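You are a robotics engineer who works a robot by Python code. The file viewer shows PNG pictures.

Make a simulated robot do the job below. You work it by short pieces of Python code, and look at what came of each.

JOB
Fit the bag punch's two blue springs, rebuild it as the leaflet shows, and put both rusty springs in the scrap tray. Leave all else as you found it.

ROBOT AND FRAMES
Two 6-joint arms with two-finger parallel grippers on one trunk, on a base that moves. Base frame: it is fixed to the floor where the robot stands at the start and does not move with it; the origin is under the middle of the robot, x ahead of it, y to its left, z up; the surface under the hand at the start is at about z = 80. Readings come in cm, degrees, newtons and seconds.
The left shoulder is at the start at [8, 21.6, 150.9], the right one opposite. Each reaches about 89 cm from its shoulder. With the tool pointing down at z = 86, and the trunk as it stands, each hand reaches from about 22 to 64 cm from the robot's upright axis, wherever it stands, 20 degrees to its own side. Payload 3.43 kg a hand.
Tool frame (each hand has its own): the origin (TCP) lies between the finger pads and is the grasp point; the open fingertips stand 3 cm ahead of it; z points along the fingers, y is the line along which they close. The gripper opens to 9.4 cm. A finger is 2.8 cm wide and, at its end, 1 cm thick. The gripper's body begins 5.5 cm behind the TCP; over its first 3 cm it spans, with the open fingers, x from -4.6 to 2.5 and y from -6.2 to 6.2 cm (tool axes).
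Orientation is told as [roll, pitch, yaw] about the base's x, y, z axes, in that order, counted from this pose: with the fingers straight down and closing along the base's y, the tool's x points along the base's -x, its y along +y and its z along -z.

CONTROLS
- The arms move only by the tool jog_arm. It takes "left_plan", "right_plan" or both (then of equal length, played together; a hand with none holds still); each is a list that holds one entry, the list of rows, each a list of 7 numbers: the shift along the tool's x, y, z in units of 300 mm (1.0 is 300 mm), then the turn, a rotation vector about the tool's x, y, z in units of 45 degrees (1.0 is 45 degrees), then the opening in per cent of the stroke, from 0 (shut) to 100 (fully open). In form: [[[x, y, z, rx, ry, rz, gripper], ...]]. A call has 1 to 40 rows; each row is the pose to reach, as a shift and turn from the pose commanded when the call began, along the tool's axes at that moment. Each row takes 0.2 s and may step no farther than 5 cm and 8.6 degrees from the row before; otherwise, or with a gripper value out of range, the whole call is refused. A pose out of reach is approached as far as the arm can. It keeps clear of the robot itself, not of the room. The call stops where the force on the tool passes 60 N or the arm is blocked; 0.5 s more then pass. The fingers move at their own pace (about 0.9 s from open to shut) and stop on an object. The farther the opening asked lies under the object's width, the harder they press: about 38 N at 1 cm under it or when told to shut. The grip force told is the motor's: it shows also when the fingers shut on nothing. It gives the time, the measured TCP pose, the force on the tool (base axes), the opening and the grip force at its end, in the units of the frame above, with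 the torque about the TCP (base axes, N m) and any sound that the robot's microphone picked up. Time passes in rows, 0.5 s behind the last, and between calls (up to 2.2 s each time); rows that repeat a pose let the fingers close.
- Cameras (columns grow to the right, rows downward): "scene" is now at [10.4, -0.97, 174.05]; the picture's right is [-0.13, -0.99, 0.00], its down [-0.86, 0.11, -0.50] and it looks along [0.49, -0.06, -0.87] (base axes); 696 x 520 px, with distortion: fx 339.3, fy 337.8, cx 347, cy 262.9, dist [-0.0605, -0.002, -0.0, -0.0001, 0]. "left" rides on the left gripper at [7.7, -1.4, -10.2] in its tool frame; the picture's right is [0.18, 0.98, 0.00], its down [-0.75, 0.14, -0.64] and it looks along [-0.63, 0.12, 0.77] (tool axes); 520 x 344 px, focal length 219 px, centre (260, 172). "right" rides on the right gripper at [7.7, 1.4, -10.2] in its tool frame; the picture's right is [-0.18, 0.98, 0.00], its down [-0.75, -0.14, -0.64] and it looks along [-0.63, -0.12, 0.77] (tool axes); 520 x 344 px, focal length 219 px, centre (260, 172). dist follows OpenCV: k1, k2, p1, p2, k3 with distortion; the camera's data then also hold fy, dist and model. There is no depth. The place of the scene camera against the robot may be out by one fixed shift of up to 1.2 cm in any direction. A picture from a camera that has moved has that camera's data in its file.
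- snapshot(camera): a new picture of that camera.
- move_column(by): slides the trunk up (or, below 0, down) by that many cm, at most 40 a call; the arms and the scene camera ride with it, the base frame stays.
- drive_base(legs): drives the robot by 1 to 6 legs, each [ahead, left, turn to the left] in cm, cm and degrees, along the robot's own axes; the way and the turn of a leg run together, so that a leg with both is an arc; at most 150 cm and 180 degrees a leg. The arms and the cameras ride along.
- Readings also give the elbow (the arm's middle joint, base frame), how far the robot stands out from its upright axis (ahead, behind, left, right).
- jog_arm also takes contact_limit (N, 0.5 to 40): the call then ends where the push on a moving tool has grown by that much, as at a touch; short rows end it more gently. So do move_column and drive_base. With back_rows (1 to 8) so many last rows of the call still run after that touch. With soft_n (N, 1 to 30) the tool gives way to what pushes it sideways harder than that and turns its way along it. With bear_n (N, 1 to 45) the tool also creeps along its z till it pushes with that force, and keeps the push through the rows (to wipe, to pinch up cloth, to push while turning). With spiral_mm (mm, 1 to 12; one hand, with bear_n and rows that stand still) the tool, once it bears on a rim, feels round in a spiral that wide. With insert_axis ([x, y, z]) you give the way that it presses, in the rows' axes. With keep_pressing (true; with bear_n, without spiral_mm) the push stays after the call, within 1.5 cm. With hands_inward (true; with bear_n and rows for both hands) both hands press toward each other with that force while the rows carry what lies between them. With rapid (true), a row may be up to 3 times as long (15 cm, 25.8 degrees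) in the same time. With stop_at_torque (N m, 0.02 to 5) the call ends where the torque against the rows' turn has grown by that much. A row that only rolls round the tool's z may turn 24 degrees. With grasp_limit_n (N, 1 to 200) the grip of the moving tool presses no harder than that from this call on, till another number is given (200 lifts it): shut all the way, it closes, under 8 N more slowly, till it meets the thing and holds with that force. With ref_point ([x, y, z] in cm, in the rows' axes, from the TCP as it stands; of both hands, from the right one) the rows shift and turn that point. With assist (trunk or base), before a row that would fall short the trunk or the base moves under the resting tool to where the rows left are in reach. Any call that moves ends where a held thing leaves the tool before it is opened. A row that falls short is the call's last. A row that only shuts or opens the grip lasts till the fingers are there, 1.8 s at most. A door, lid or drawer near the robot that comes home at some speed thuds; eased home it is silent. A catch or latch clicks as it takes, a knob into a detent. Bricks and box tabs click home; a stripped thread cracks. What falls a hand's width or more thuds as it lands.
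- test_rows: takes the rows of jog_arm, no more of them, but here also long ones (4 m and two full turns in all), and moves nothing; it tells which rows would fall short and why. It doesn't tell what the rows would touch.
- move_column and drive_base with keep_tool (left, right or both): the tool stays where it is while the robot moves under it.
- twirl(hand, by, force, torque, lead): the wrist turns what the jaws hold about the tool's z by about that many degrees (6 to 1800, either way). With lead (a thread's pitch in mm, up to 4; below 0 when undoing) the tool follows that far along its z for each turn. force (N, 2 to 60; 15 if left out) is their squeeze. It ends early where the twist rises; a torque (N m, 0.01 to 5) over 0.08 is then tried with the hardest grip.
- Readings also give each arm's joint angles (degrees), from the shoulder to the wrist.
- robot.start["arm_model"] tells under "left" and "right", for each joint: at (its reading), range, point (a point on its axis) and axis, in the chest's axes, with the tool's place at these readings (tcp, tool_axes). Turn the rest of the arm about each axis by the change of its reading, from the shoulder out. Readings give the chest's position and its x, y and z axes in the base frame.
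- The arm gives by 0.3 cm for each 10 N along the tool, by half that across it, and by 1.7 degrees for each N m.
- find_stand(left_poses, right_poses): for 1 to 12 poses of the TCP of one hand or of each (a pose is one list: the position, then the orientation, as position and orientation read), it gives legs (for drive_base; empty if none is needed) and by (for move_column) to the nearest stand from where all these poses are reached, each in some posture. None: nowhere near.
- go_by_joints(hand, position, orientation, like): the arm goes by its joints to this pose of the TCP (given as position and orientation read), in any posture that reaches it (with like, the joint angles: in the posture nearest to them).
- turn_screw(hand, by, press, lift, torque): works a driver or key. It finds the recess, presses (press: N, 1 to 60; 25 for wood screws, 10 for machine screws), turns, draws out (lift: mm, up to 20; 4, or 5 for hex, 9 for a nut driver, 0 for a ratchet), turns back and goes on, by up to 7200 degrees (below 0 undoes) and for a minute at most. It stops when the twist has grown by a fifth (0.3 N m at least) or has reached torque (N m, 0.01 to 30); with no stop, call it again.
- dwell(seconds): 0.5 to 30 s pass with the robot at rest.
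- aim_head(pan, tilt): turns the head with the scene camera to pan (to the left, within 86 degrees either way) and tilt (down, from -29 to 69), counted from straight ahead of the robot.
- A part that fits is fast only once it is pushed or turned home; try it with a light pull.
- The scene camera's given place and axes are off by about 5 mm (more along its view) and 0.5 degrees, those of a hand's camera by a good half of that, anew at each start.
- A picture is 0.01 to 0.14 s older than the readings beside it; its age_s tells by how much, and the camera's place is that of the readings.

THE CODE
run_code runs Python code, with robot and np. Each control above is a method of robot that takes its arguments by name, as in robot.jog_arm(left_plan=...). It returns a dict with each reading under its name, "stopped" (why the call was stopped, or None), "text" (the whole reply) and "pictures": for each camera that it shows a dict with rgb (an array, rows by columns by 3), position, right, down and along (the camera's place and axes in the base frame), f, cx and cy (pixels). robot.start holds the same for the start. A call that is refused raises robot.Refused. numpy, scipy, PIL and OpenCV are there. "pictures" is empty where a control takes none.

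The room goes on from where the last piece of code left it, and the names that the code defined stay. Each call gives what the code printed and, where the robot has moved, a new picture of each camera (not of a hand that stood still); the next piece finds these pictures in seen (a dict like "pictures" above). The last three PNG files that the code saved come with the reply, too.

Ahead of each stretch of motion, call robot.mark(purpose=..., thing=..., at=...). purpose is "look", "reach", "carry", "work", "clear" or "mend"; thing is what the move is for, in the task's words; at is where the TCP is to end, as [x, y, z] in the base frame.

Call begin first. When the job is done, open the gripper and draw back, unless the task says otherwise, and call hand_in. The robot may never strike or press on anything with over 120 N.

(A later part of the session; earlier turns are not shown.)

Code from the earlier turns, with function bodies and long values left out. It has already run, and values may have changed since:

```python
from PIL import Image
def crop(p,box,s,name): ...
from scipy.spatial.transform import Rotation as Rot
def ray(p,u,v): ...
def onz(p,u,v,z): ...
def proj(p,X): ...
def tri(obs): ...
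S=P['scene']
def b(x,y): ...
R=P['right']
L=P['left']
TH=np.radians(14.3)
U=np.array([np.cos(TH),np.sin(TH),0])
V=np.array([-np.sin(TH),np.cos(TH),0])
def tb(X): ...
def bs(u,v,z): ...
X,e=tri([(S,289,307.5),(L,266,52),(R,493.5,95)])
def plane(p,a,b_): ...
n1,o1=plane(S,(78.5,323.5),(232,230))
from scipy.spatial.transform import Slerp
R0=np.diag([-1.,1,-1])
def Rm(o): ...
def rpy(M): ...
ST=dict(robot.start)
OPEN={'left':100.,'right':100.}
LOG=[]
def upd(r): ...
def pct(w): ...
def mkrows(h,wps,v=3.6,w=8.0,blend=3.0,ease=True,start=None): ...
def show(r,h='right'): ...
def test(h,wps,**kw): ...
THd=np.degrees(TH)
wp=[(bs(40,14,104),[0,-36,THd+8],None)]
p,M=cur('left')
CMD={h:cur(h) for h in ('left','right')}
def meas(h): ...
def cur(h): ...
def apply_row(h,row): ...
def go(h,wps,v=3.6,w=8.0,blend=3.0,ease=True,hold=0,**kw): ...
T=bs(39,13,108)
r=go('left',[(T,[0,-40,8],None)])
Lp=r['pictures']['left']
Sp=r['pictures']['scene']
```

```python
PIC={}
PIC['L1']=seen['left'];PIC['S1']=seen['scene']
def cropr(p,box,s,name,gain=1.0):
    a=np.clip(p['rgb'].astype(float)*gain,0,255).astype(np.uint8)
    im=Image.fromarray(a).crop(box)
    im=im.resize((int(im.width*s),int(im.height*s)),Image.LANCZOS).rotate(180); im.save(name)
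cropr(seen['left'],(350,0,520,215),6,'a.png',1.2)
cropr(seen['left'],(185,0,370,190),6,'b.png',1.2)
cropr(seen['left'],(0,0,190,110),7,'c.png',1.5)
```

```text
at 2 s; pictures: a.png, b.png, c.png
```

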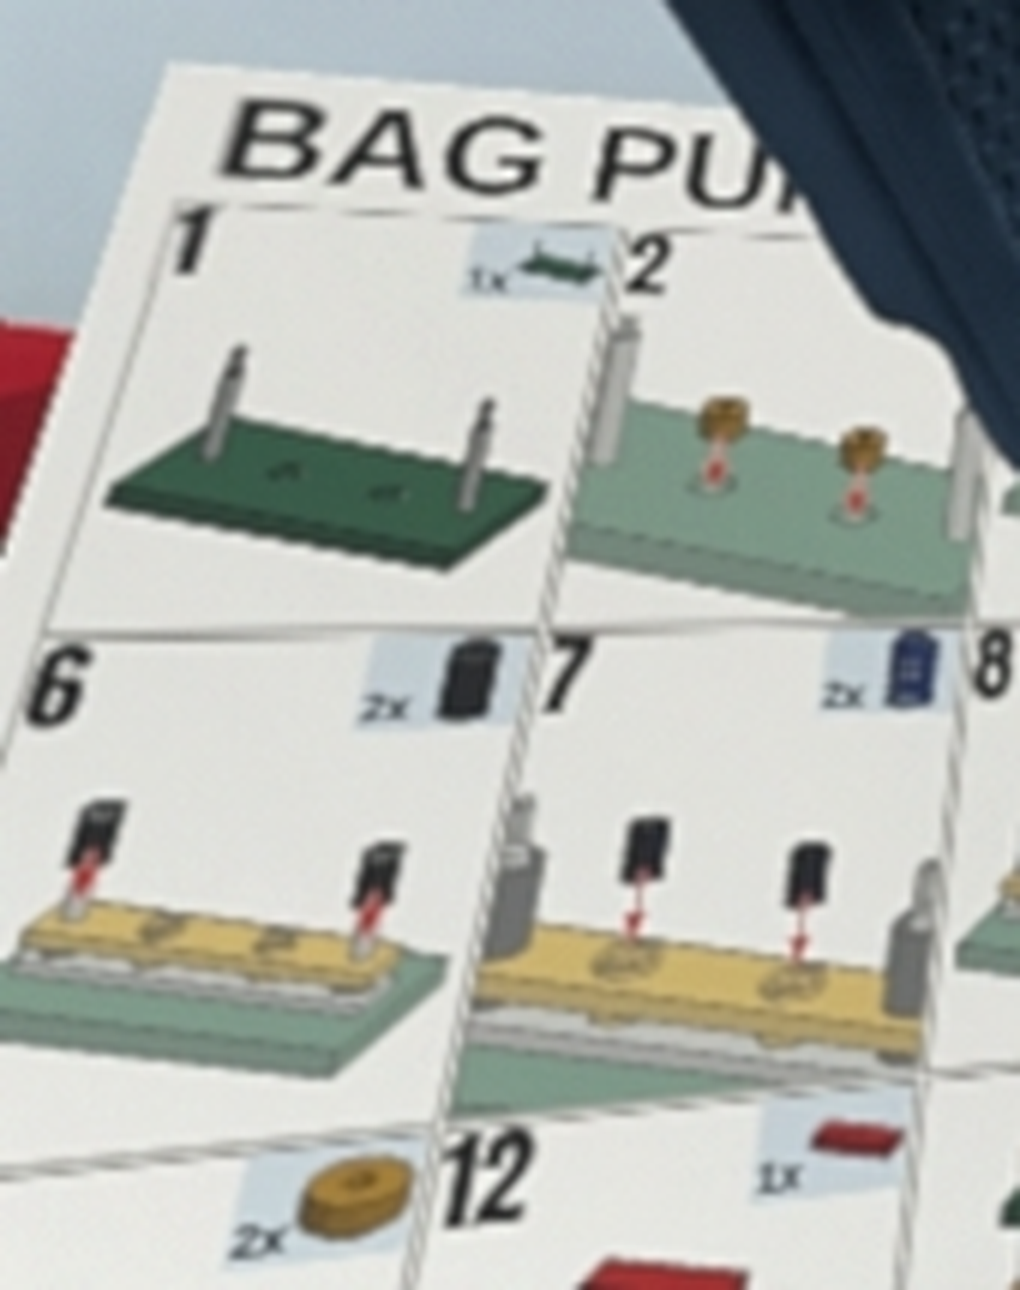

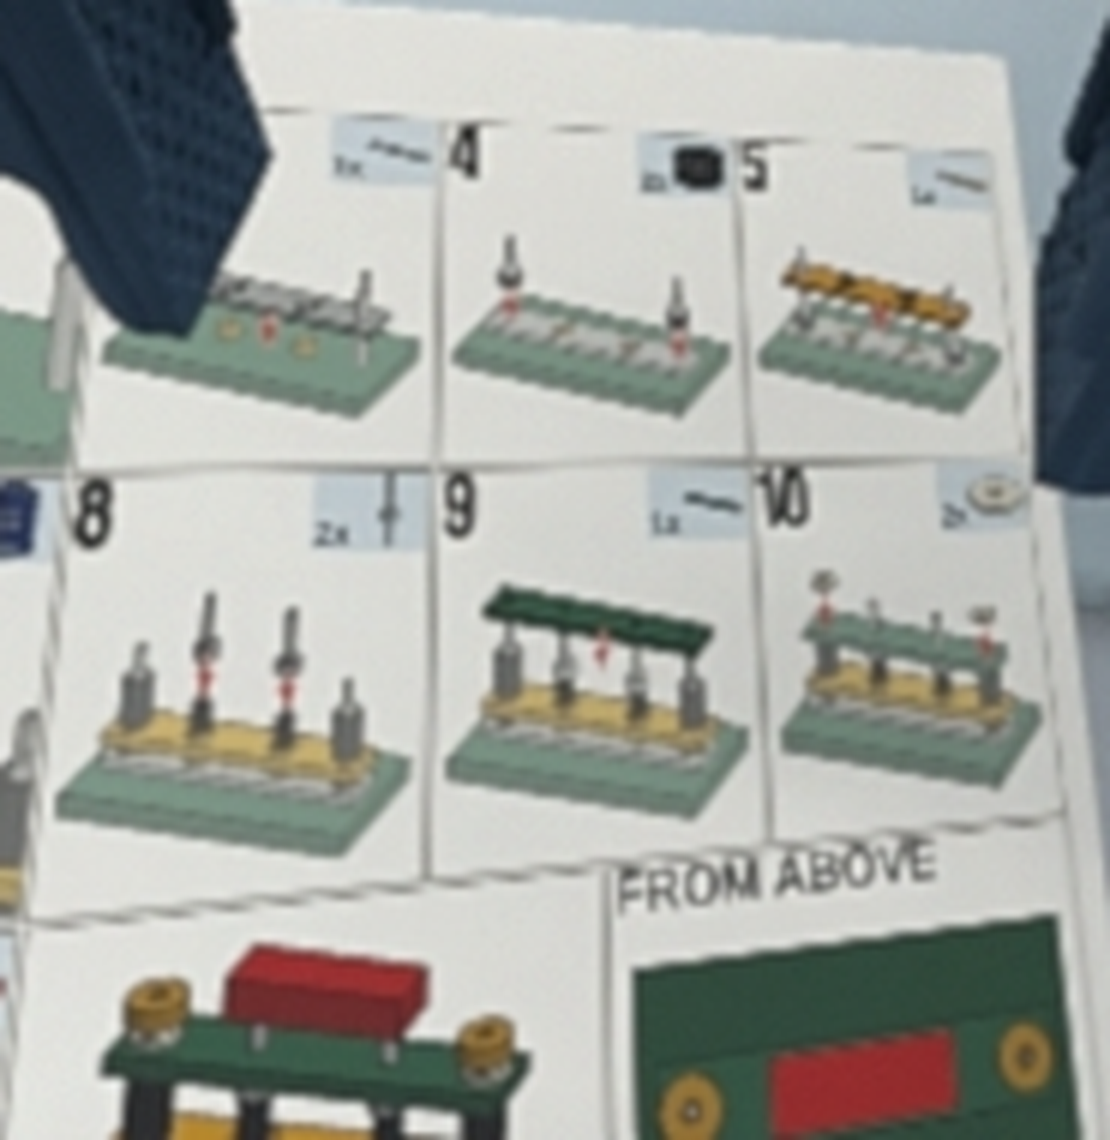

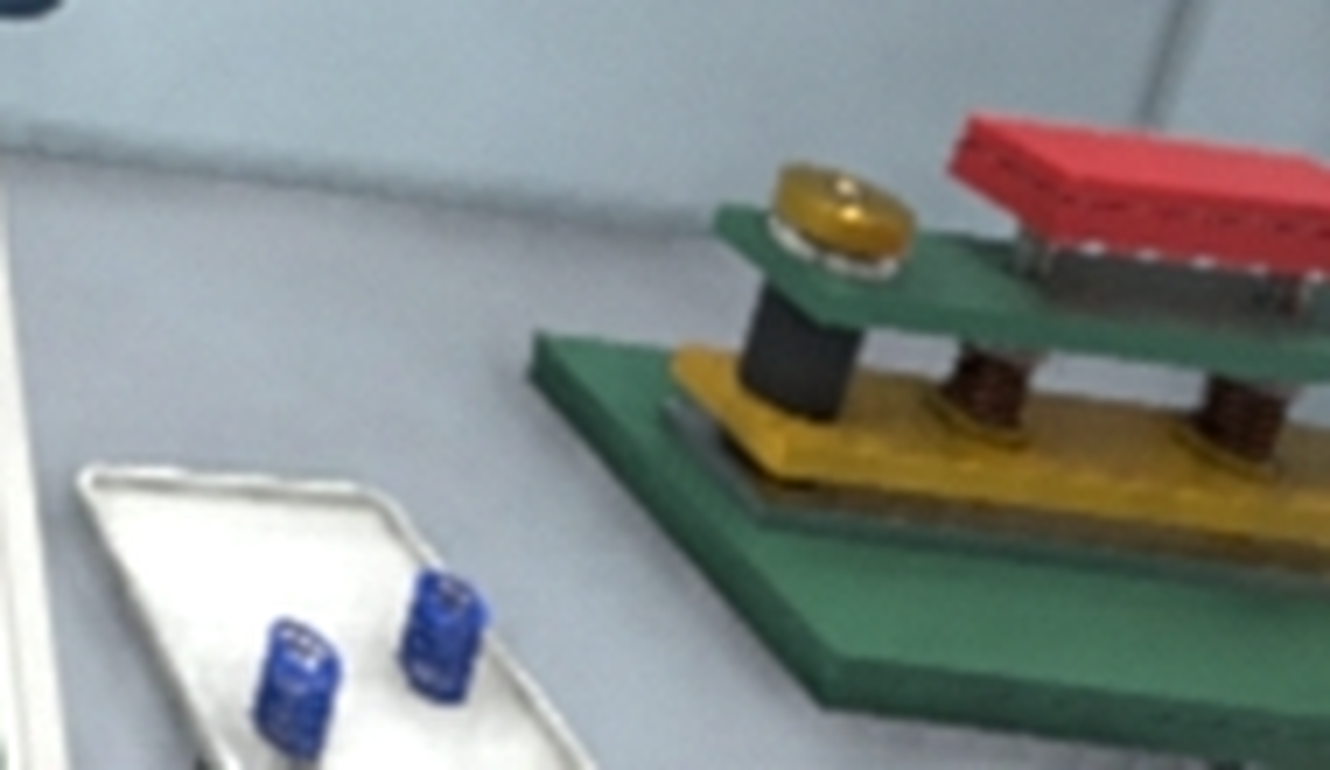

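```python
from scipy.optimize import least_squares
AM=robot.start['arm_model']
def fk(h,q):
    m=AM[h];M=np.array(m['tool_axes'],float).T;p=np.array(m['tcp'],float);pts=[np.array(a,float) for a in m['point']]
    for i in range(6,-1,-1):
        ax=np.array(m['axis'][i],float)
        if np.linalg.norm(ax)<.5: continue
        Q=Rot.from_rotvec(ax/np.linalg.norm(ax)*np.radians(q[i]-m['at'][i])).as_matrix();o=np.array(m['point'][i],float)
        p=o+Q@(p-o);M=Q@M
        for k in range(i+1,7): pts[k]=o+Q@(pts[k]-o)
    return p,M,pts
def ik(h,p,M,q0=None):
    m=AM[h];idx=[0,1,3,4,5,6];q=np.array(m['at'] if q0 is None else q0,float)
    def f(x):
        q[idx]=x;pp,MM,_=fk(h,q);return np.r_[pp-p,Rot.from_matrix(MM@M.T).as_rotvec()*30]
    lo=np.array([m['range'][i][0] for i in idx]);hi=np.array([m['range'][i][1] for i in idx])
    s=least_squares(f,np.clip(q[idx],lo+.1,hi-.1),bounds=(lo,hi));e=np.linalg.norm(f(s.x));return q.copy(),e
for (u0,v0,Zs) in [(8,-12,142),(8,-14,141)]:
    print(u0,v0,Zs)
    for h,p,o in [('left',(65.6,-36.9,90),(0,-35,-43)),('left',(65.6,-36.9,90),(0,-45,-43)),('left',(65.6,-30.5,90),(0,-35,-43)),('left',(65.6,-36.9,97),(0,-35,-43)),
                  ('right',(65.6,-33.7,100),(0,0,-90)),('right',(65.6,-42.4,92),(0,0,-90)),('right',(65.6,-36.9,88),(0,0,0)),('right',(57.2,-8,83.5),(0,0,60)),('right',(42,-42,88),(0,0,0)),('right',(45,-25,95),(0,0,-90)),('right',(45,-25,83),(0,0,-90))]:
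        q,e=ik(h,np.array(p)-[u0,v0,Zs],Rm(o));print(h,p,o,q.round(0),round(e,2))
def ps(u,v,z,o): return [*bs(u,v,z),o[0],o[1],o[2]+THd]
r=robot.find_stand(right_poses=[ps(65.6,-42.4,92,(0,0,-90)),ps(57.2,-8,83.5,(0,0,60)),ps(42,-42,88,(0,0,0))],left_poses=[ps(65.6,-36.9,90,(0,-35,-43))]);print(r['text'])
r=robot.find_stand(left_poses=[ps(65.6,-36.9,90,(0,-10,-43))]);print(r['text'])
```

```text
8 -12 142
left (65.6, -36.9, 90) (0, -35, -43) [-43.  39.   0.  41.  -0. -45.   0.] 0.0
left (65.6, -36.9, 90) (0, -45, -43) [-43.  33.   0.  47.  -0. -35.   0.] 0.0
left (65.6, -30.5, 90) (0, -35, -43) [-38.  28.   0.  59.   4. -53.  -6.] 0.0
left (65.6, -36.9, 97) (0, -35, -43) [-43.  36.   0.  59.  -0. -60.   0.] 0.0
right (65.6, -33.7, 100) (0, 0, -90) [   0.   26.    0.   88.    0. -114.   90.] 0.0
right (65.6, -42.4, 92) (0, 0, -90) [  10.   25.    0.   75.    0. -100.   80.] 0.0
right (65.6, -36.9, 88) (0, 0, 0) [  4.  23.   0.  70.   0. -94.  -4.] 0.0
right (57.2, -8, 83.5) (0, 0, 60) [-32.  22.   0.  64.   0. -86. -28.] 0.0
right (42, -42, 88) (0, 0, 0) [  18.  -13.    0.  114.    0. -101.  -18.] 0.0
right (45, -25, 95) (0, 0, -90) [ -16.   -6.    0.  121.    0. -115.  106.] 0.0
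right (45, -25, 83) (0, 0, -90) [-16.  -8.   0. 101.   0. -93. 106.] 0.0
8 -14 141
left (65.6, -36.9, 90) (0, -35, -43) [-42.  34.   0.  51.   1. -50.  -2.] 0.0
left (65.6, -36.9, 90) (0, -45, -43) [-42.  29.   0.  55.   2. -40.  -2.] 0.0
left (65.6, -30.5, 90) (0, -35, -43) [-36.  26.   0.  65.   5. -56.  -8.] 0.0
left (65.6, -36.9, 97) (0, -35, -43) [-42.  33.   0.  65.   1. -64.  -2.] 0.0
right (65.6, -33.7, 100) (0, 0, -90) [  -2.   26.    0.   89.    0. -115.   92.] 0.21
right (65.6, -42.4, 92) (0, 0, -90) [   8.   24.    0.   78.    0. -102.   82.] 0.0
right (65.6, -36.9, 88) (0, 0, 0) [  2.  23.   0.  72.   0. -95.  -2.] 0.0
right (57.2, -8, 83.5) (0, 0, 60) [-34.  24.   0.  63.   0. -87. -26.] 0.0
right (42, -42, 88) (0, 0, 0) [  14.  -14.    0.  117.    0. -103.  -14.] 0.0
right (45, -25, 95) (0, 0, -90) [ -20.   -5.    0.  121.    0. -115.  110.] 0.59
right (45, -25, 83) (0, 0, -90) [-20.  -8.   0. 102.   0. -95. 110.] 0.0
legs: [[15.0, -15.0, 0.0], [0.0, 0.0, 15.0]]
by: -10.0
legs: [[0.0, -7.5, 0.0], [0.0, 0.0, -60.0]]
by: -20.0
at 2 s; pictures: scene
```

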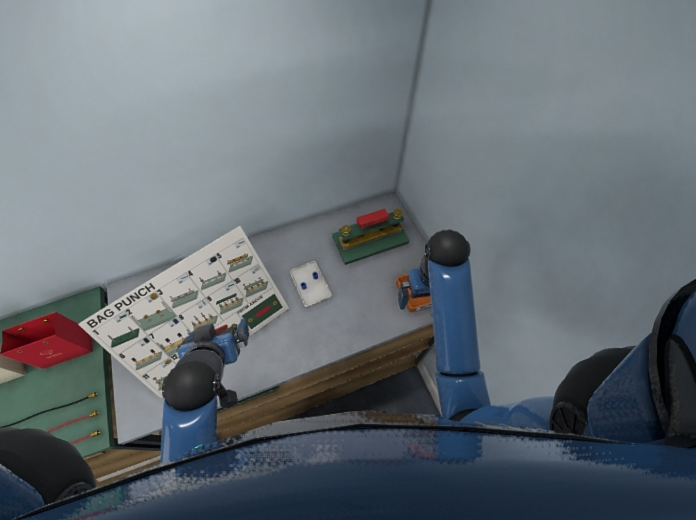

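```python
robot.mark(purpose='reach',thing='bag punch',at=list(bs(47.5,-37.6,95)))
r=upd(robot.drive_base(legs=[[9.7,-12.9,14.3]]));show(r);print(r['robot x, y, heading'],r['stands out'])
if r['stopped'] is None:
    PIC['L2']=robot.snapshot(camera='left')['pictures']['left'];PIC['R2']=robot.snapshot(camera='right')['pictures']['right']
    r=upd(robot.move_column(by=-8));show(r);show(r,'left');print(r['robot x, y, heading'],r['chest axes'])
for h in CMD: CMD[h]=meas(h)
```

```text
stopped: None | t 4.0 | pos [55.47, -24.67, 102.97] tb [ 47.66 -37.61 102.97] ori [0.0, 0.1, 14.3] F [-0.9, -0.2, -0.1] T [0.0, 0.0, 0.04] w 9.42 ff 0.1 j [3.6, -4.3, 0.0, 117.5, -0.1, -113.2, -3.8] chest [11.39, -11.6, 150.83]
[11.13, -11.5, 14.3] [44.3, 40.4, 34.9, 37.5]
stopped: None | t 5.6 | pos [55.33, -24.61, 95.15] tb [ 47.54 -37.51  95.15] ori [-0.1, 0.0, 14.3] F [-0.2, -0.7, -0.5] T [-0.02, -0.02, 0.01] w 9.42 ff 0.1 j [3.6, -4.3, 0.0, 117.5, -0.1, -113.2, -3.8] chest [11.24, -11.51, 142.77]
stopped: None | t 5.6 | pos [39.21, 18.59, 100.02] tb [ 42.59   8.33 100.02] ori [0.2, -40.1, 21.9] F [-0.3, 0.6, 0.4] T [-0.02, 0.03, -0.01] w 9.37 ff 0.1 j [-4.9, -35.7, 0.0, 140.4, -9.1, -65.6, 13.5] chest [11.24, -11.51, 142.77]
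[11.1, -11.48, 14.3] [[0.9693, 0.246, 0.0001], [-0.246, 0.9693, -0.0002], [-0.0002, 0.0001, 1.0]]
at 6 s; pictures: scene, right, left
```

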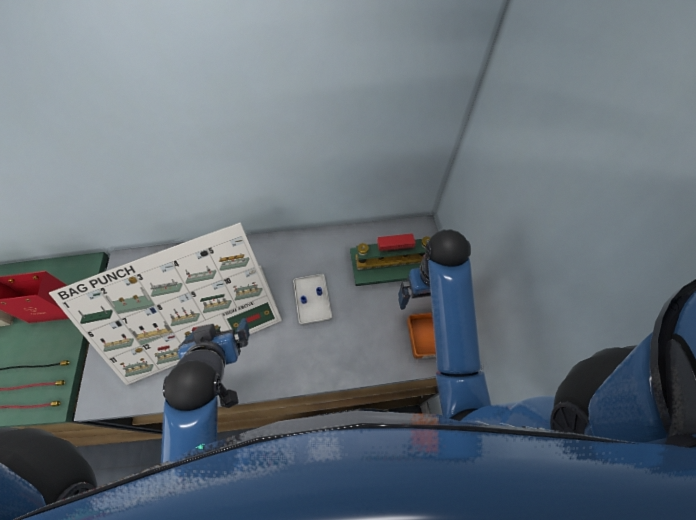

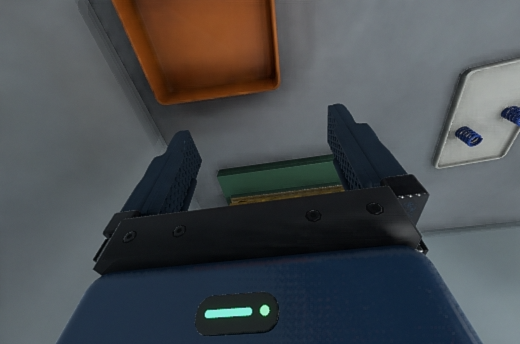

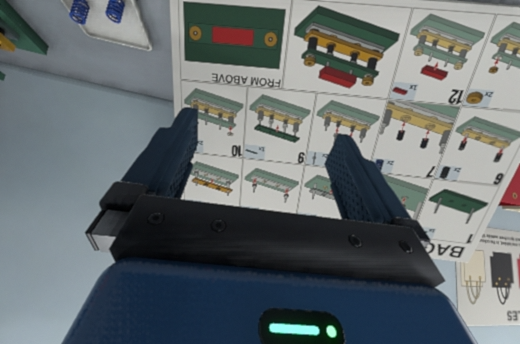

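```python
PIC['L3']=seen['left'];PIC['R3']=seen['right'];PIC['S3']=seen['scene']
cropr(PIC['L3'],(280,0,520,170),6,'a.png',1.3)
cropr(PIC['L2'],(180,0,420,150),6,'b.png',1.3)
crop(PIC['S3'],(280,215,450,370),7,'c.png')
CAMO={'left':np.array([7.7,-1.4,-10.2]),'right':np.array([7.7,1.4,-10.2])}
def camM(p): return np.array([p['right'],p['down'],p['along']],float).T
for h,pp,o,ps_ in [('right',R,robot.start['right_orientation'],robot.start['right_position']),('right',PIC['R3'],ST['right_orientation'],ST['right_position']),('left',L,robot.start['left_orientation'],robot.start['left_position']),('left',PIC['L1'],LOG[0]['left_orientation'],LOG[0]['left_position']),('left',PIC['L3'],ST['left_orientation'],ST['left_position'])]:
    M=Rm(o);print(h,np.round(M.T@(pp['position']-np.array(ps_)),3),np.round((M.T@camM(pp)).T.ravel(),4).tolist())
for h in ('left','right'):
    p,M,_=fk(h,ST[h+'_joint angles']);C=np.array(ST['chest axes']).T
    print(h,C@p+ST['chest position'],rpy(C@M),ST[h+'_position'])
for i in range(3):
    r=robot.snapshot(camera='right');print(r['pictures']['right']['position'],r.get('right_position'),r.get('time_s'))
```

```text
right [  7.71   1.38 -10.04] [-0.1868, 0.9824, -0.001, -0.7523, -0.1437, -0.643, -0.6317, -0.1194, 0.766]
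right [  7.97   1.3  -10.19] [-0.1837, 0.983, -0.0012, -0.7533, -0.1415, -0.6424, -0.6315, -0.117, 0.7665]
left [  7.73  -1.64 -10.19] [0.1852, 0.9827, -0.0003, -0.7531, 0.1417, -0.6425, -0.6313, 0.1192, 0.7663]
left [  7.74  -1.26 -10.11] [0.1827, 0.9832, 0.0018, -0.7543, 0.1413, -0.6412, -0.6306, 0.1158, 0.7674]
left [  7.78  -1.36 -10.29] [0.1834, 0.9831, -0.0007, -0.7531, 0.14, -0.6427, -0.6317, 0.1184, 0.7661]
left [39.22 18.55 99.99] [  0.19 -40.1   21.95] [39.21, 18.59, 100.02]
right [ 55.37 -24.65  94.99] [-0.11 -0.01 14.39] [55.33, -24.61, 95.15]
[ 47.28 -25.3  105.34] None None
[ 47.28 -25.3  105.34] None None
[ 47.28 -25.3  105.34] None None
at 6 s; pictures: a.png, b.png, c.png
```

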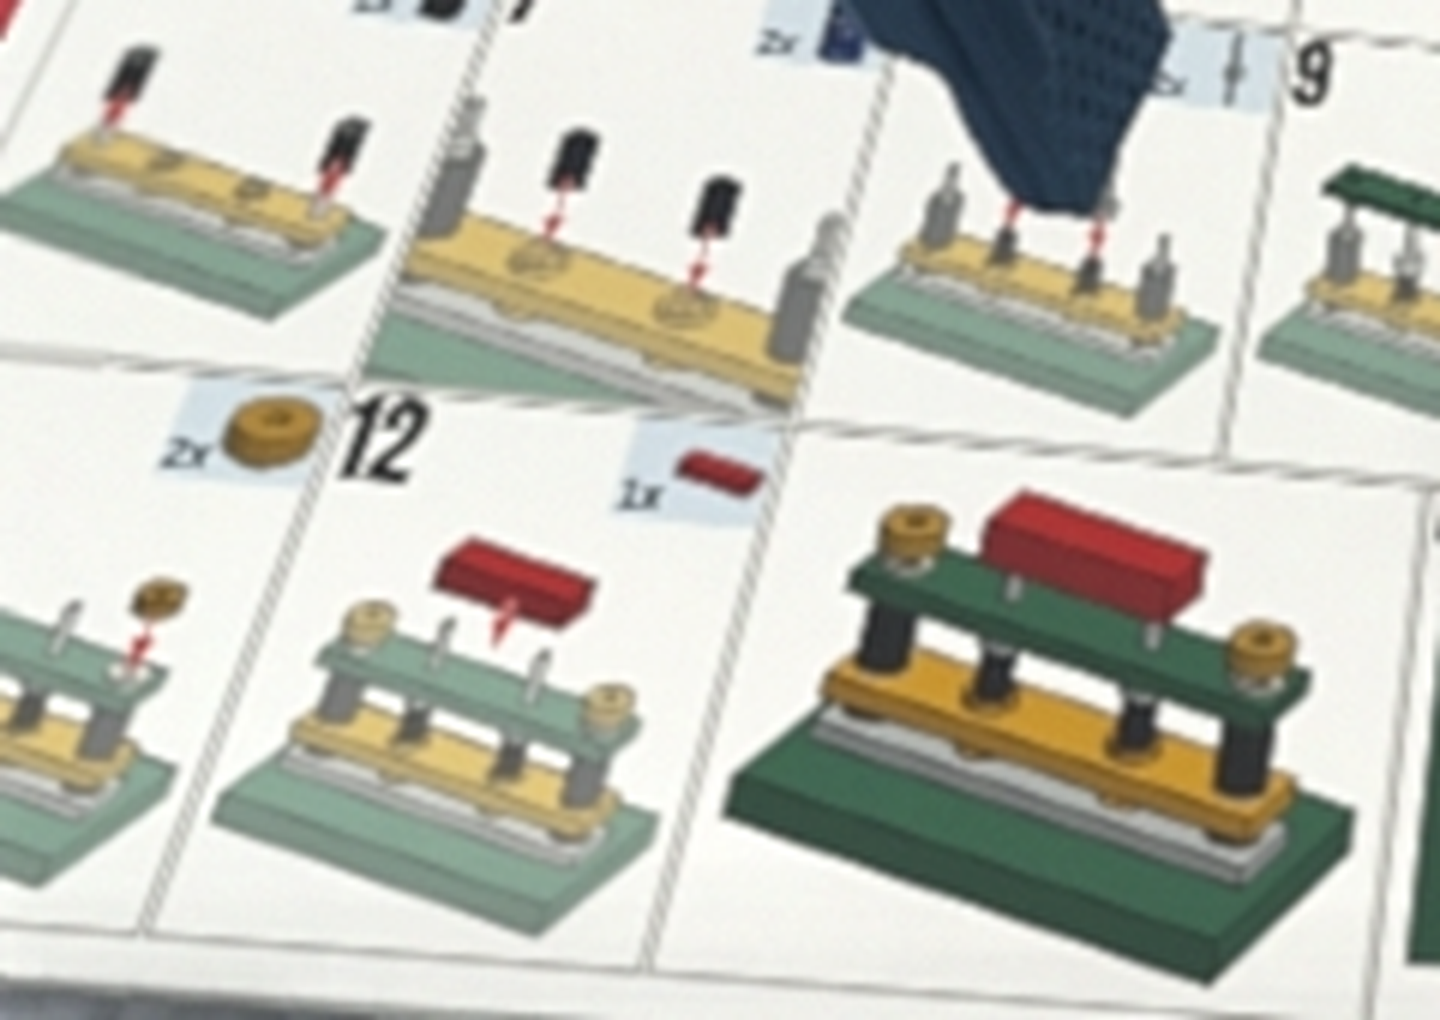

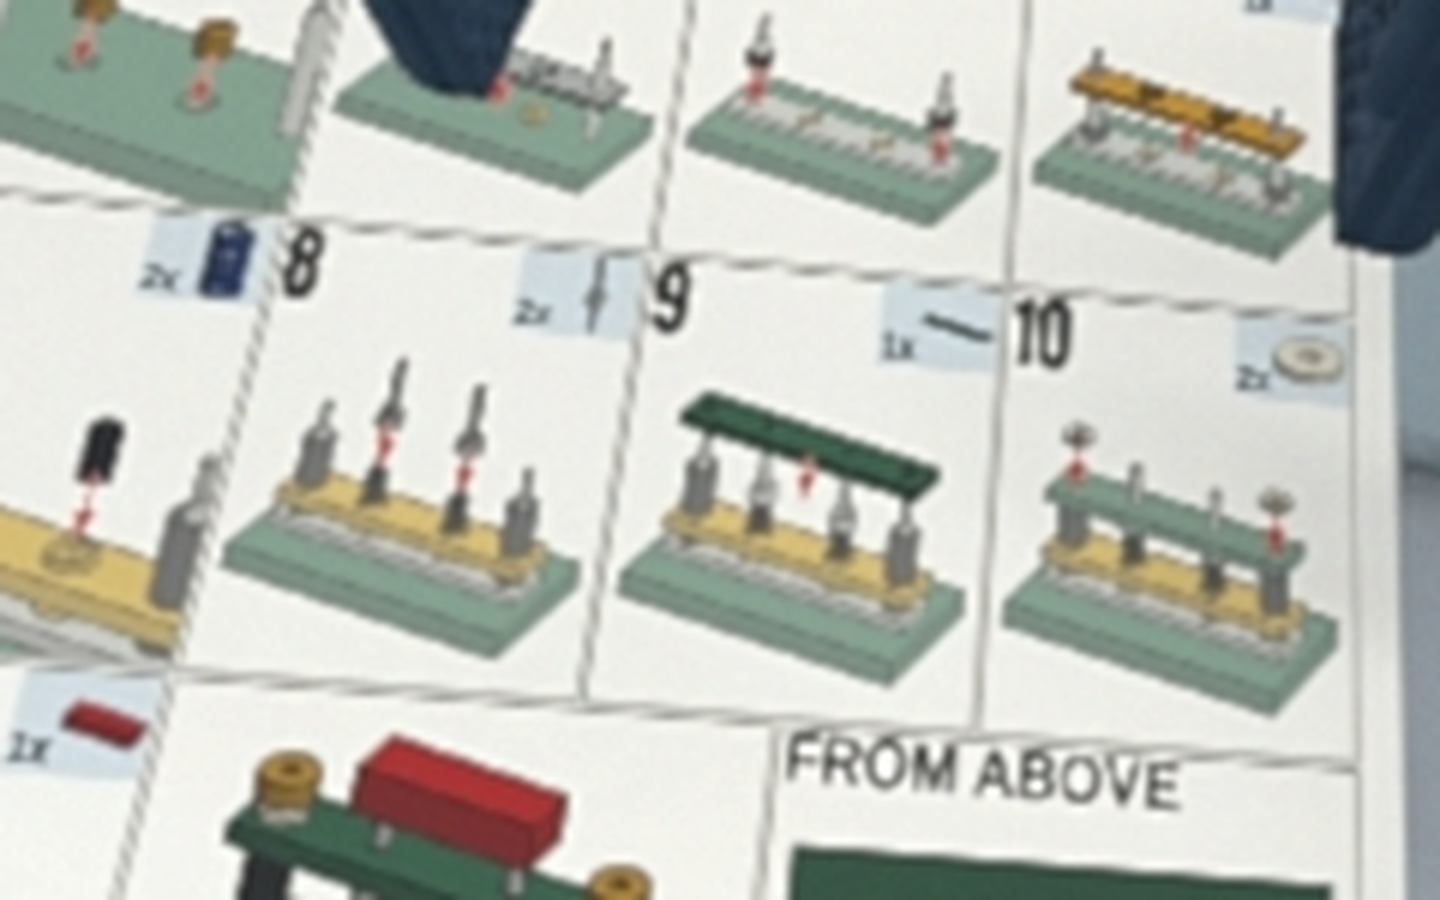

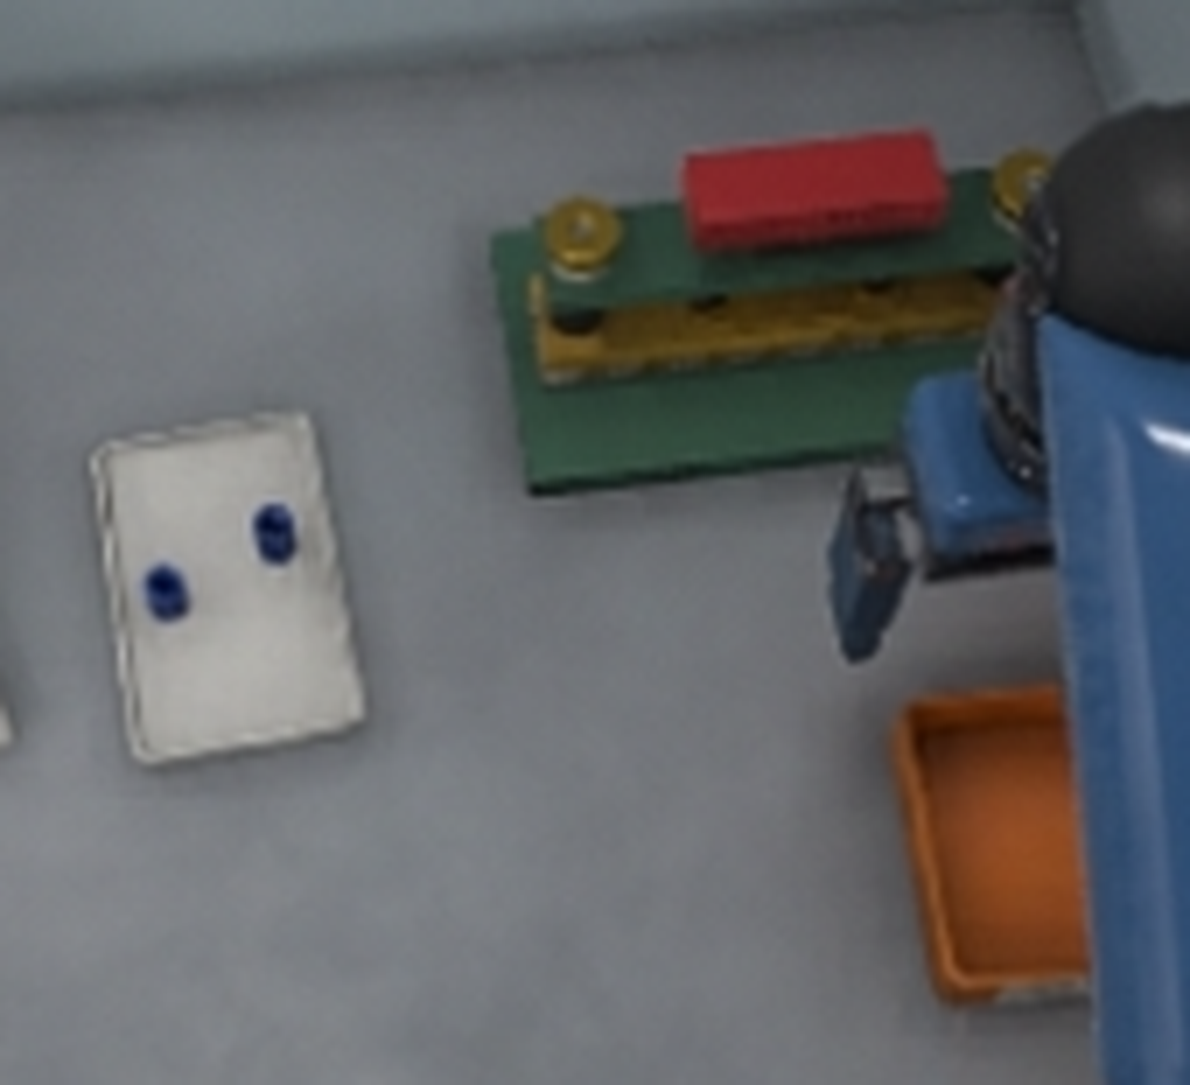

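```python
S3=PIC['S3'];L1=PIC['L1']
s3=lambda x,y:(S3,280+x/7-.5,215+y/7-.5)
s0=lambda x,y:(S,280+x/7-.5,180+y/7-.5)
l0=lambda x,y:(L,x/6-.5,90+y/6-.5)
l1=lambda x,y:(L1,190-x/7-.5,110-y/7-.5)
for n,obs in [('red BL',[s3(683,155),s0(535,263),l0(440,700),l1(975,115)]),('red FL',[s3(692,217),s0(557,315),l0(370,605),l1(1068,178)]),('red BR',[s3(932,130),s0(738,200),l0(65,715),l1(1305,160)]),('red FR',[s3(945,192),s0(762,252)]),
 ('red BL low',[l0(497,643),l1(948,168)]),
 ('stud L',[s3(582,228),s0(462,343),l0(628,583),l1(848,188)]),('stud R',[s3(1030,180),s0(826,230)]),
 ('base FL',[s3(527,482),s0(455,575),l0(805,172),l1(838,657)]),('base BL',[s3(490,235),s0(368,378),l1(540,335)]),
 ('top FL',[s3(550,292),l0(715,465),l1(825,297)]),('brass FL',[s3(540,352),l0(790,362),l1(787,445)])]:
    X,e=tri(obs);print(n,tb(X),np.array(e).tolist())
print(tb(onz(*s3(1030,180),90.3)),tb(onz(*s0(826,230),90.3)),tb(onz(*s3(582,228),90.3)),tb(onz(*s0(462,343),90.3)))
```

```text
red BL [ 66.85 -29.25  92.83] [[-0.1, 0.0], [0.3, 0.1], [1.0, 0.1], [-0.4, 0.2]]
red FL [ 64.05 -29.13  92.67] [[0.0, 0.5], [0.3, 0.1], [1.4, 0.8], [-0.2, 0.3]]
red BR [ 67.04 -38.86  92.53] [[-0.1, -0.2], [-0.0, 0.0], [0.7, -0.2], [-0.9, -0.1]]
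red FR [ 64.64 -38.98  91.69] [[0.1, 0.1], [-0.0, -0.1]]
red BL low [ 66.69 -28.88  91.18] [[0.7, 0.1], [-0.6, -0.1]]
stud L [ 65.51 -25.28  90.72] [[-0.2, -0.1], [0.0, 0.1], [0.5, 0.8], [-1.0, -0.7]]
stud R [ 65.88 -42.96  89.91] [[0.0, 0.1], [-0.0, -0.0]]
base FL [ 59.74 -22.63  81.4 ] [[0.1, -0.1], [0.1, 0.6], [0.5, 0.9], [-0.3, 0.1]]
base BL [ 71.53 -22.76  81.37] [[0.1, -0.2], [-0.2, 0.2], [-0.2, -0.1]]
top FL [ 64.14 -23.96  88.22] [[-0.1, 0.5], [-0.8, 1.5], [0.3, -0.5]]
brass FL [ 63.8  -23.71  84.13] [[0.2, 0.7], [-0.1, 0.8], [0.6, 0.3]]
[ 65.65 -42.81  90.3 ] [ 65.61 -42.78  90.3 ] [ 65.72 -25.39  90.3 ] [ 65.85 -25.4   90.3 ]
at 6 s; pictures: none, as the robot has not moved
```

```python
CAMR={'right':np.array([[-0.1837,0.983,0],[-0.753,-0.1407,-0.6428],[-0.6319,-0.1181,0.766]]).T,'left':np.array([[0.1837,0.983,0],[-0.753,0.1407,-0.6428],[-0.6319,0.1181,0.766]]).T}
def tcp_from_cam(h,p):
    M=camM(p)@CAMR[h].T;a,_,c=np.linalg.svd(M);M=a@c
    return np.array(p['position'])-M@CAMO[h],M
for h,k in (('right','R3'),('left','L3')):
    p,M=tcp_from_cam(h,PIC[k]);print(h,p,rpy(M))
CMD['right']=(np.array([55.25,-24.67,95.08]),Rm([-0.08,0.03,14.35]))
def W(u,v,z,yaw,g=None,pitch=0,roll=0): return (bs(u,v,z),[roll,pitch,THd+yaw],None if g is None else pct(g))
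wp=[W(57,-35.5,97.2,-50,7.5),W(65.55,-34.05,98.5,-90,6.0)]
test('right',wp)
robot.mark(purpose='reach',thing='red handle',at=list(bs(65.55,-34.05,93.7)))
r=go('right',wp)
def snap(name,h='right'):
    p=dict(robot.snapshot(camera=h)['pictures'][h]);p['cmd']=CMD[h];p['meas']=meas(h);p['hand']=h;p['w']=ST[h+'_grip_width'];PIC[name]=p
    q,M=tcp_from_cam(h,p);print(name,'cam-derived minus cmd',q-CMD[h][0],Rot.from_matrix(M@CMD[h][1].T).as_rotvec(degrees=True));return p
p=snap('R4');crop(p,(130,0,410,220),5,'a.png')
```

```text
right [ 55.08 -24.76  95.14] [-0.02  0.03 14.3 ]
left [ 39.08  18.58 100.04] [  0.25 -40.09  21.88]
13 rows; every row is in reach
stopped: None | t 8.4 | pos [72.02, -16.82, 98.38] tb [ 65.63 -34.09  98.38] ori [-0.1, -0.2, -75.7] F [-0.5, 0.1, 0.1] T [0.01, 0.0, 0.0] w 6.0 ff 0.1 j [-1.8, 24.9, 0.0, 85.2, -0.2, -110.2, 91.7] chest [11.28, -11.52, 142.76]
   > right joints allow a turn about the tool's z of: [80.0, -260.0]
   meas-cmd [ 0.09 -0.02 -0.12] [-0.22  0.05 -0.  ]
R4 cam-derived minus cmd [-0.03  0.13 -0.06] [-0.03 -0.02 -0.04]
at 8 s; pictures: scene, right, a.png
```

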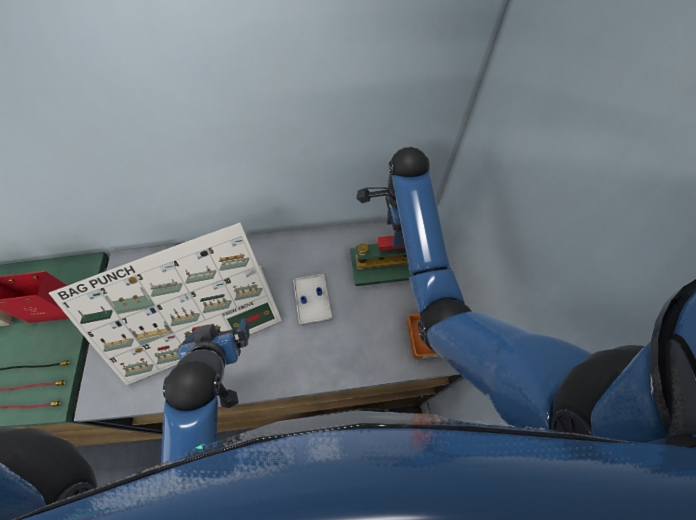

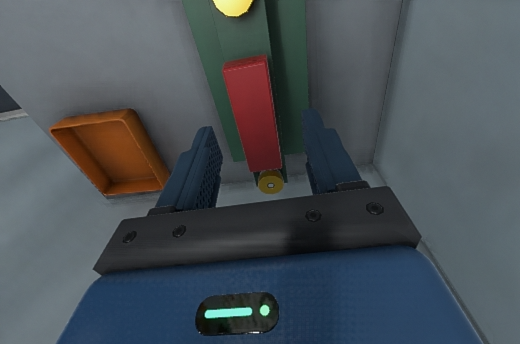

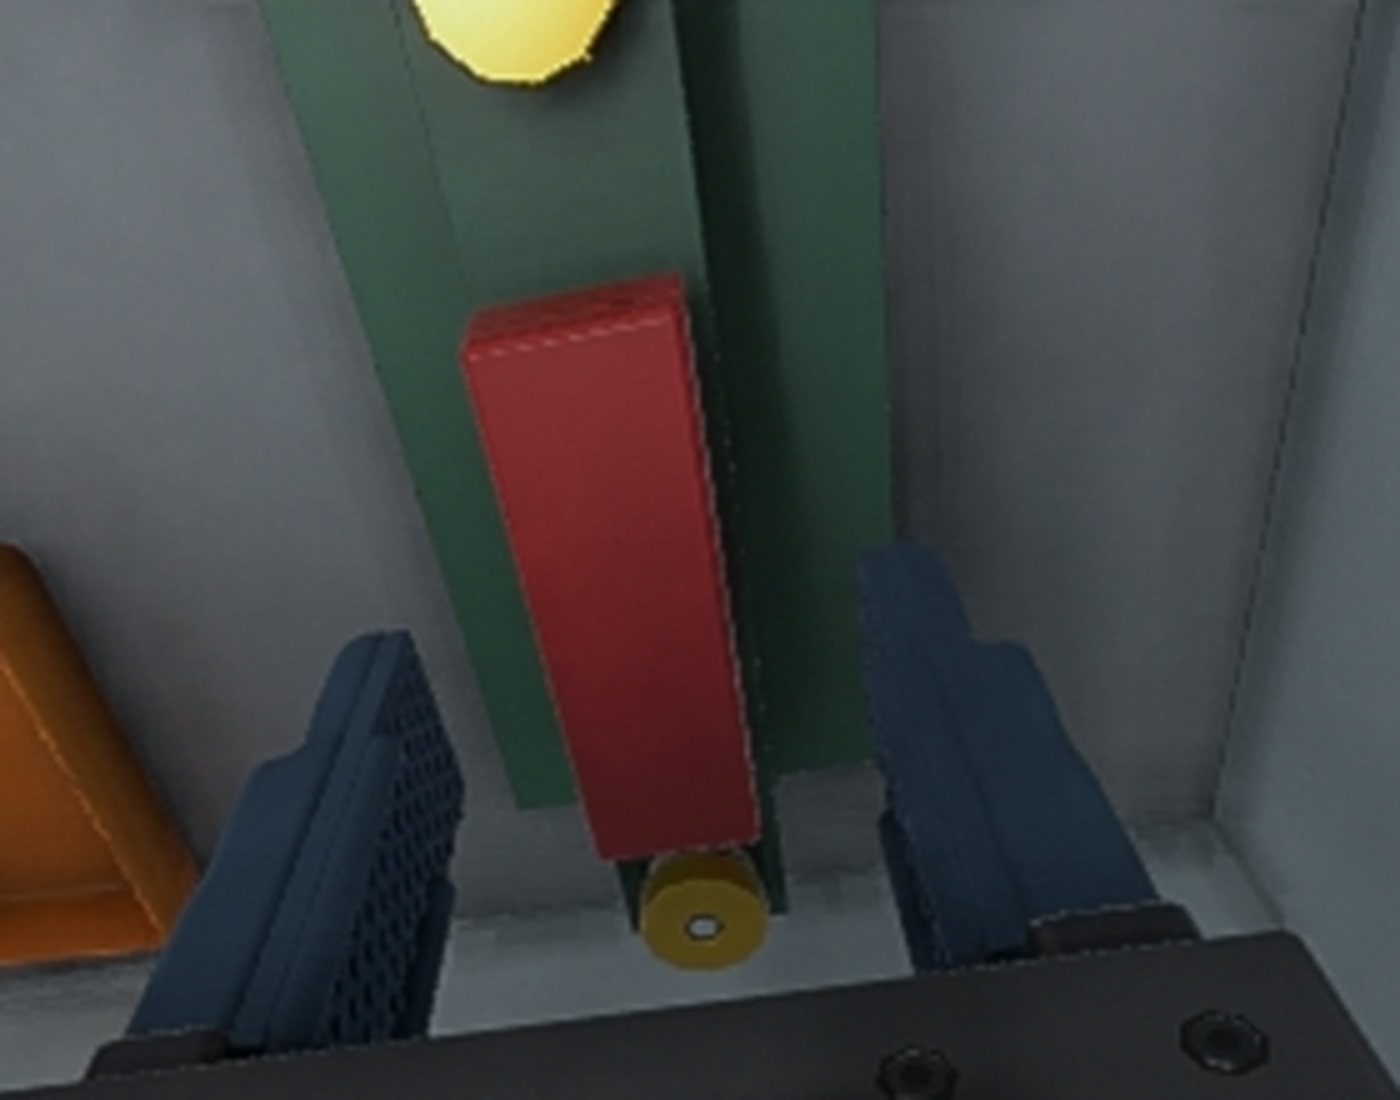

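```python
def toolcam(h,p=None):
    return dict(position=CAMO[h].copy(),right=CAMR[h][:,0],down=CAMR[h][:,1],along=CAMR[h][:,2],f=218.8,cx=260.,cy=172.)
TC=toolcam('right')
def ony(p,u,v,y):
    o,d=ray(p,u,v);return o+d*(y-o[1])/d[1]
c4=lambda x,y:(130+x/5-.5,y/5-.5)
for n,xy,y in [('Lnear',(408,632),-3),('Lfar',(465,790),-3),('Rnear',(862,553),3)]:
    print(n,onz(TC,*c4(*xy),3.0),ony(TC,*c4(*xy),y))
R4=PIC['R4']
for n,xy,z in [('FL',(465,355),92.7),('BL',(678,312),92.7),('BR',(760,838),92.7),('FR',(600,858),92.7),('studR',(703,927),90.5),('baseFR',(517,807),81.4),('corner',(1212,818),80),('wall',(480,920),80)]:
    print(n,tb(onz(R4,*c4(*xy),z)))
print(tri([(R4,*c4(703,927)),s3(1030,180),s0(826,230)]))
for n,obs in [('red BL',[(R4,*c4(678,312)),l0(440,700),l1(975,115)]),('red FL',[(R4,*c4(465,355)),l0(370,605),l1(1068,178)]),('red BR',[(R4,*c4(760,838)),l0(65,715),l1(1305,160)])]:
    X,e=tri(obs);print(n,tb(X),np.array(e).tolist())
crop(PIC['R3'],(140,90,240,220),9,'a.png');crop(PIC['R3'],(300,90,400,220),9,'b.png')
```

```text
Lnear [ 1.37 -3.11  3.  ] [ 1.53 -3.    2.67]
Lfar [-1.29 -3.13  3.  ] [-1.04 -3.    2.63]
Rnear [1.38 2.93 3.  ] [1.09 3.   3.59]
FL [ 63.65 -29.98  92.7 ]
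BL [ 66.6  -29.98  92.7 ]
BR [ 66.58 -39.16  92.7 ]
FR [ 63.54 -39.08  92.7 ]
studR [ 64.93 -43.29  90.5 ]
baseFR [ 59.01 -45.7   81.4 ]
corner [ 81.07 -51.39  80.  ]
wall [ 55.97 -51.36  80.  ]
(array([ 73.46, -25.04,  91.33]), [array([-0.4, -0.7]), array([-0.1,  0.1]), array([ 0.2, -0.3])])
red BL [ 66.89 -29.66  92.71] [[3.5, -6.1], [-1.2, -0.2], [-2.1, -0.5]]
red FL [ 63.99 -29.59  92.57] [[3.4, -7.6], [-1.8, 0.1], [-2.9, -0.7]]
red BR [ 66.8  -38.73  92.75] [[1.9, -3.6], [-1.1, -0.2], [-1.9, 0.3]]
at 8 s; pictures: a.png, b.png
```

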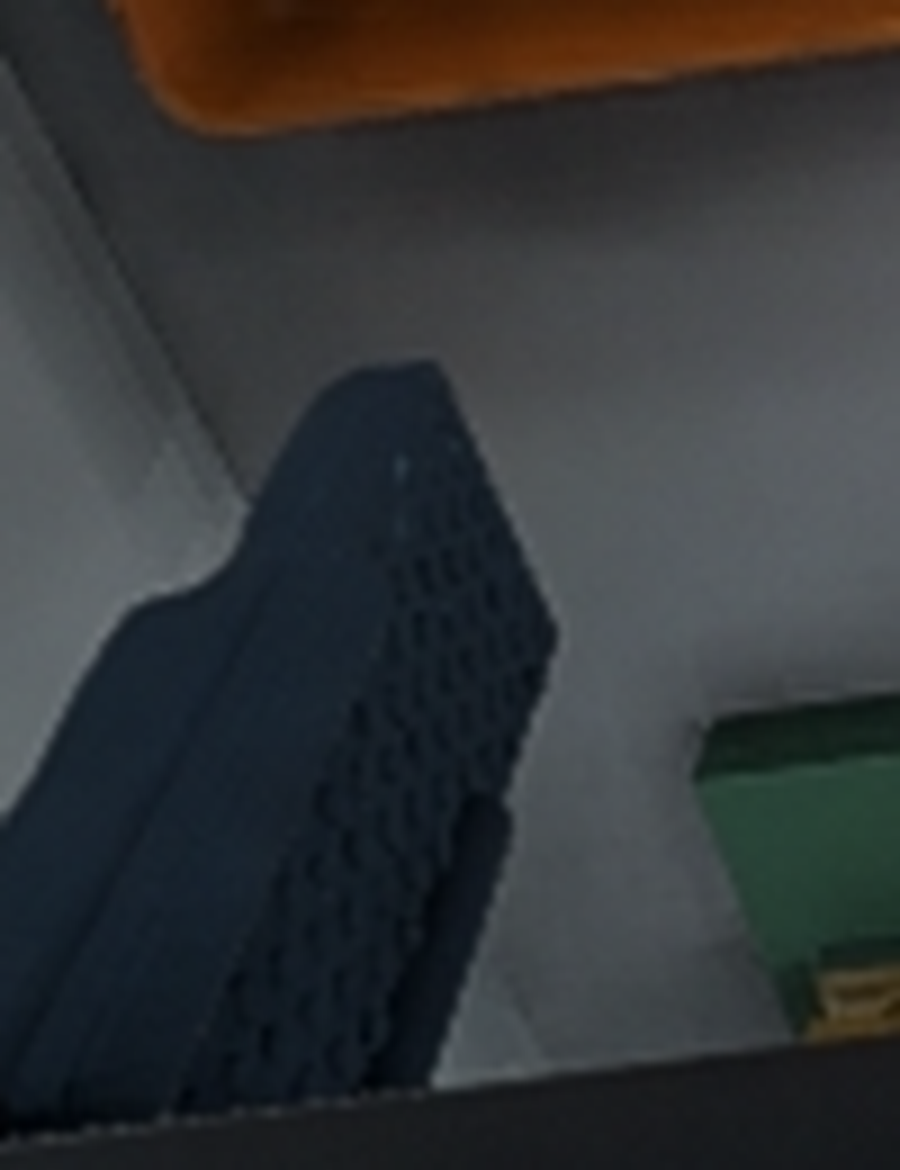

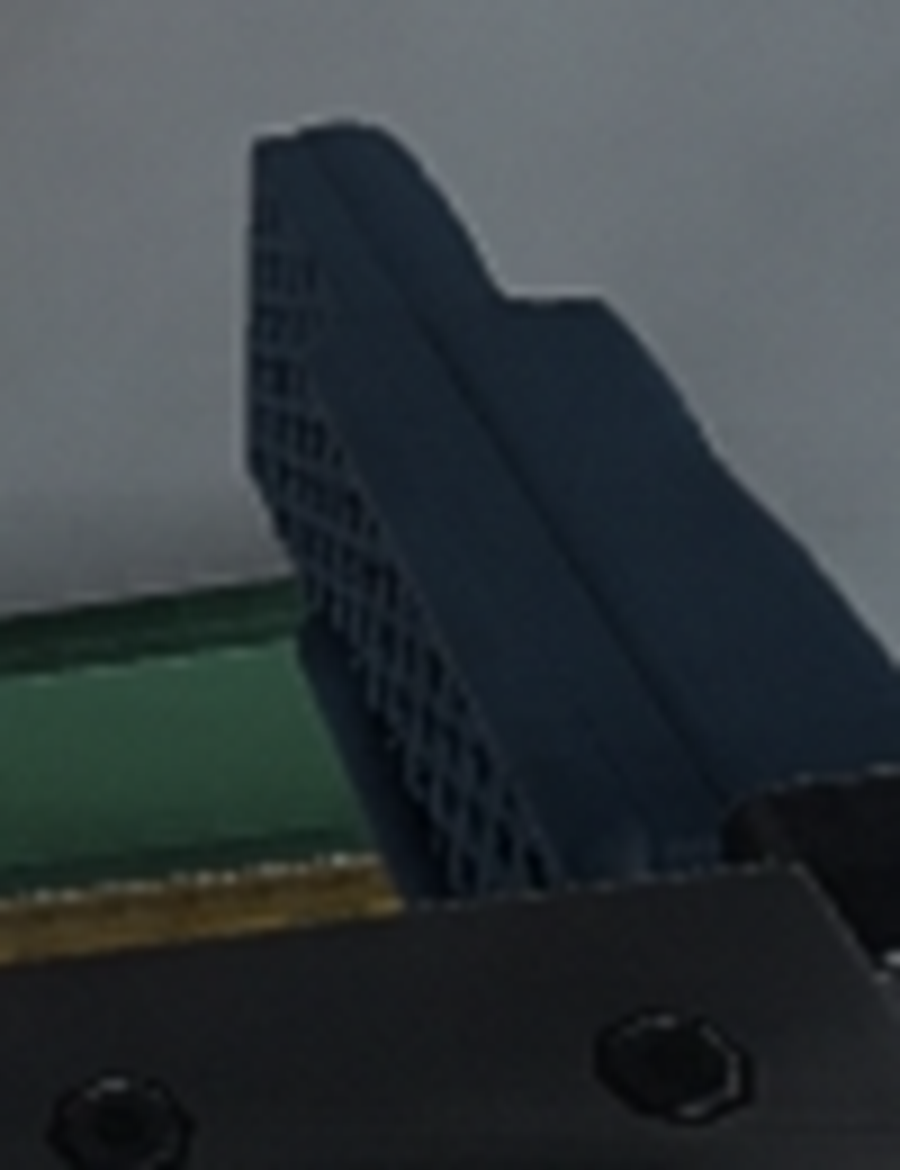

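```python
for n,a,b_,z in [('base front',(262,0),(517,807),81.4),('base back',(878,0),(893,530),81.4),('top front',(395,20),(637,930),88.2),('top back',(673,0),(788,912),88.2)]:
    A=tb(onz(R4,*c4(*a),z));B=tb(onz(R4,*c4(*b_),z));print(n,A,B,np.degrees(np.arctan2(A[0]-B[0],A[1]-B[1])))
R3=PIC['R3'];R2=PIC['R2']
print('R3 base FR top',tb(onz(R3,140+697/9-.5,90+778/9-.5,81.4)),'bottom',tb(onz(R3,140+708/9-.5,90+722/9-.5,80)))
print('R3 base front',tb(onz(R3,300+295/9-.5,90+637/9-.5,81.4)),'bottom',tb(onz(R3,300+295/9-.5,90+578/9-.5,80)))
X,e=tri([(R3,140+697/9-.5,90+778/9-.5),(R4,*c4(517,807))]);print(tb(X),e)
crop(R2,(180,90,380,220),6,'a.png')
```

```text
base front [ 59.3  -25.64  81.4 ] [ 59.01 -45.7   81.4 ] 0.8363868633648363
base back [ 71.15 -27.86  81.4 ] [ 70.95 -38.8   81.4 ] 1.054023460931854
top front [ 63.06 -26.36  88.2 ] [ 62.99 -45.25  88.2 ] 0.20437290756781729
top back [ 67.14 -26.89  88.2 ] [ 66.87 -45.34  88.2 ] 0.8358949291866681
R3 base FR top [ 58.89 -46.17  81.4 ] bottom [ 58.86 -46.19  80.  ]
R3 base front [ 59.05 -29.8   81.4 ] bottom [ 59.01 -29.46  80.  ]
[ 58.96 -46.08  81.17] [array([ 1. , -0.8]), array([0.4, 1. ])]
at 8 s; pictures: a.png
```

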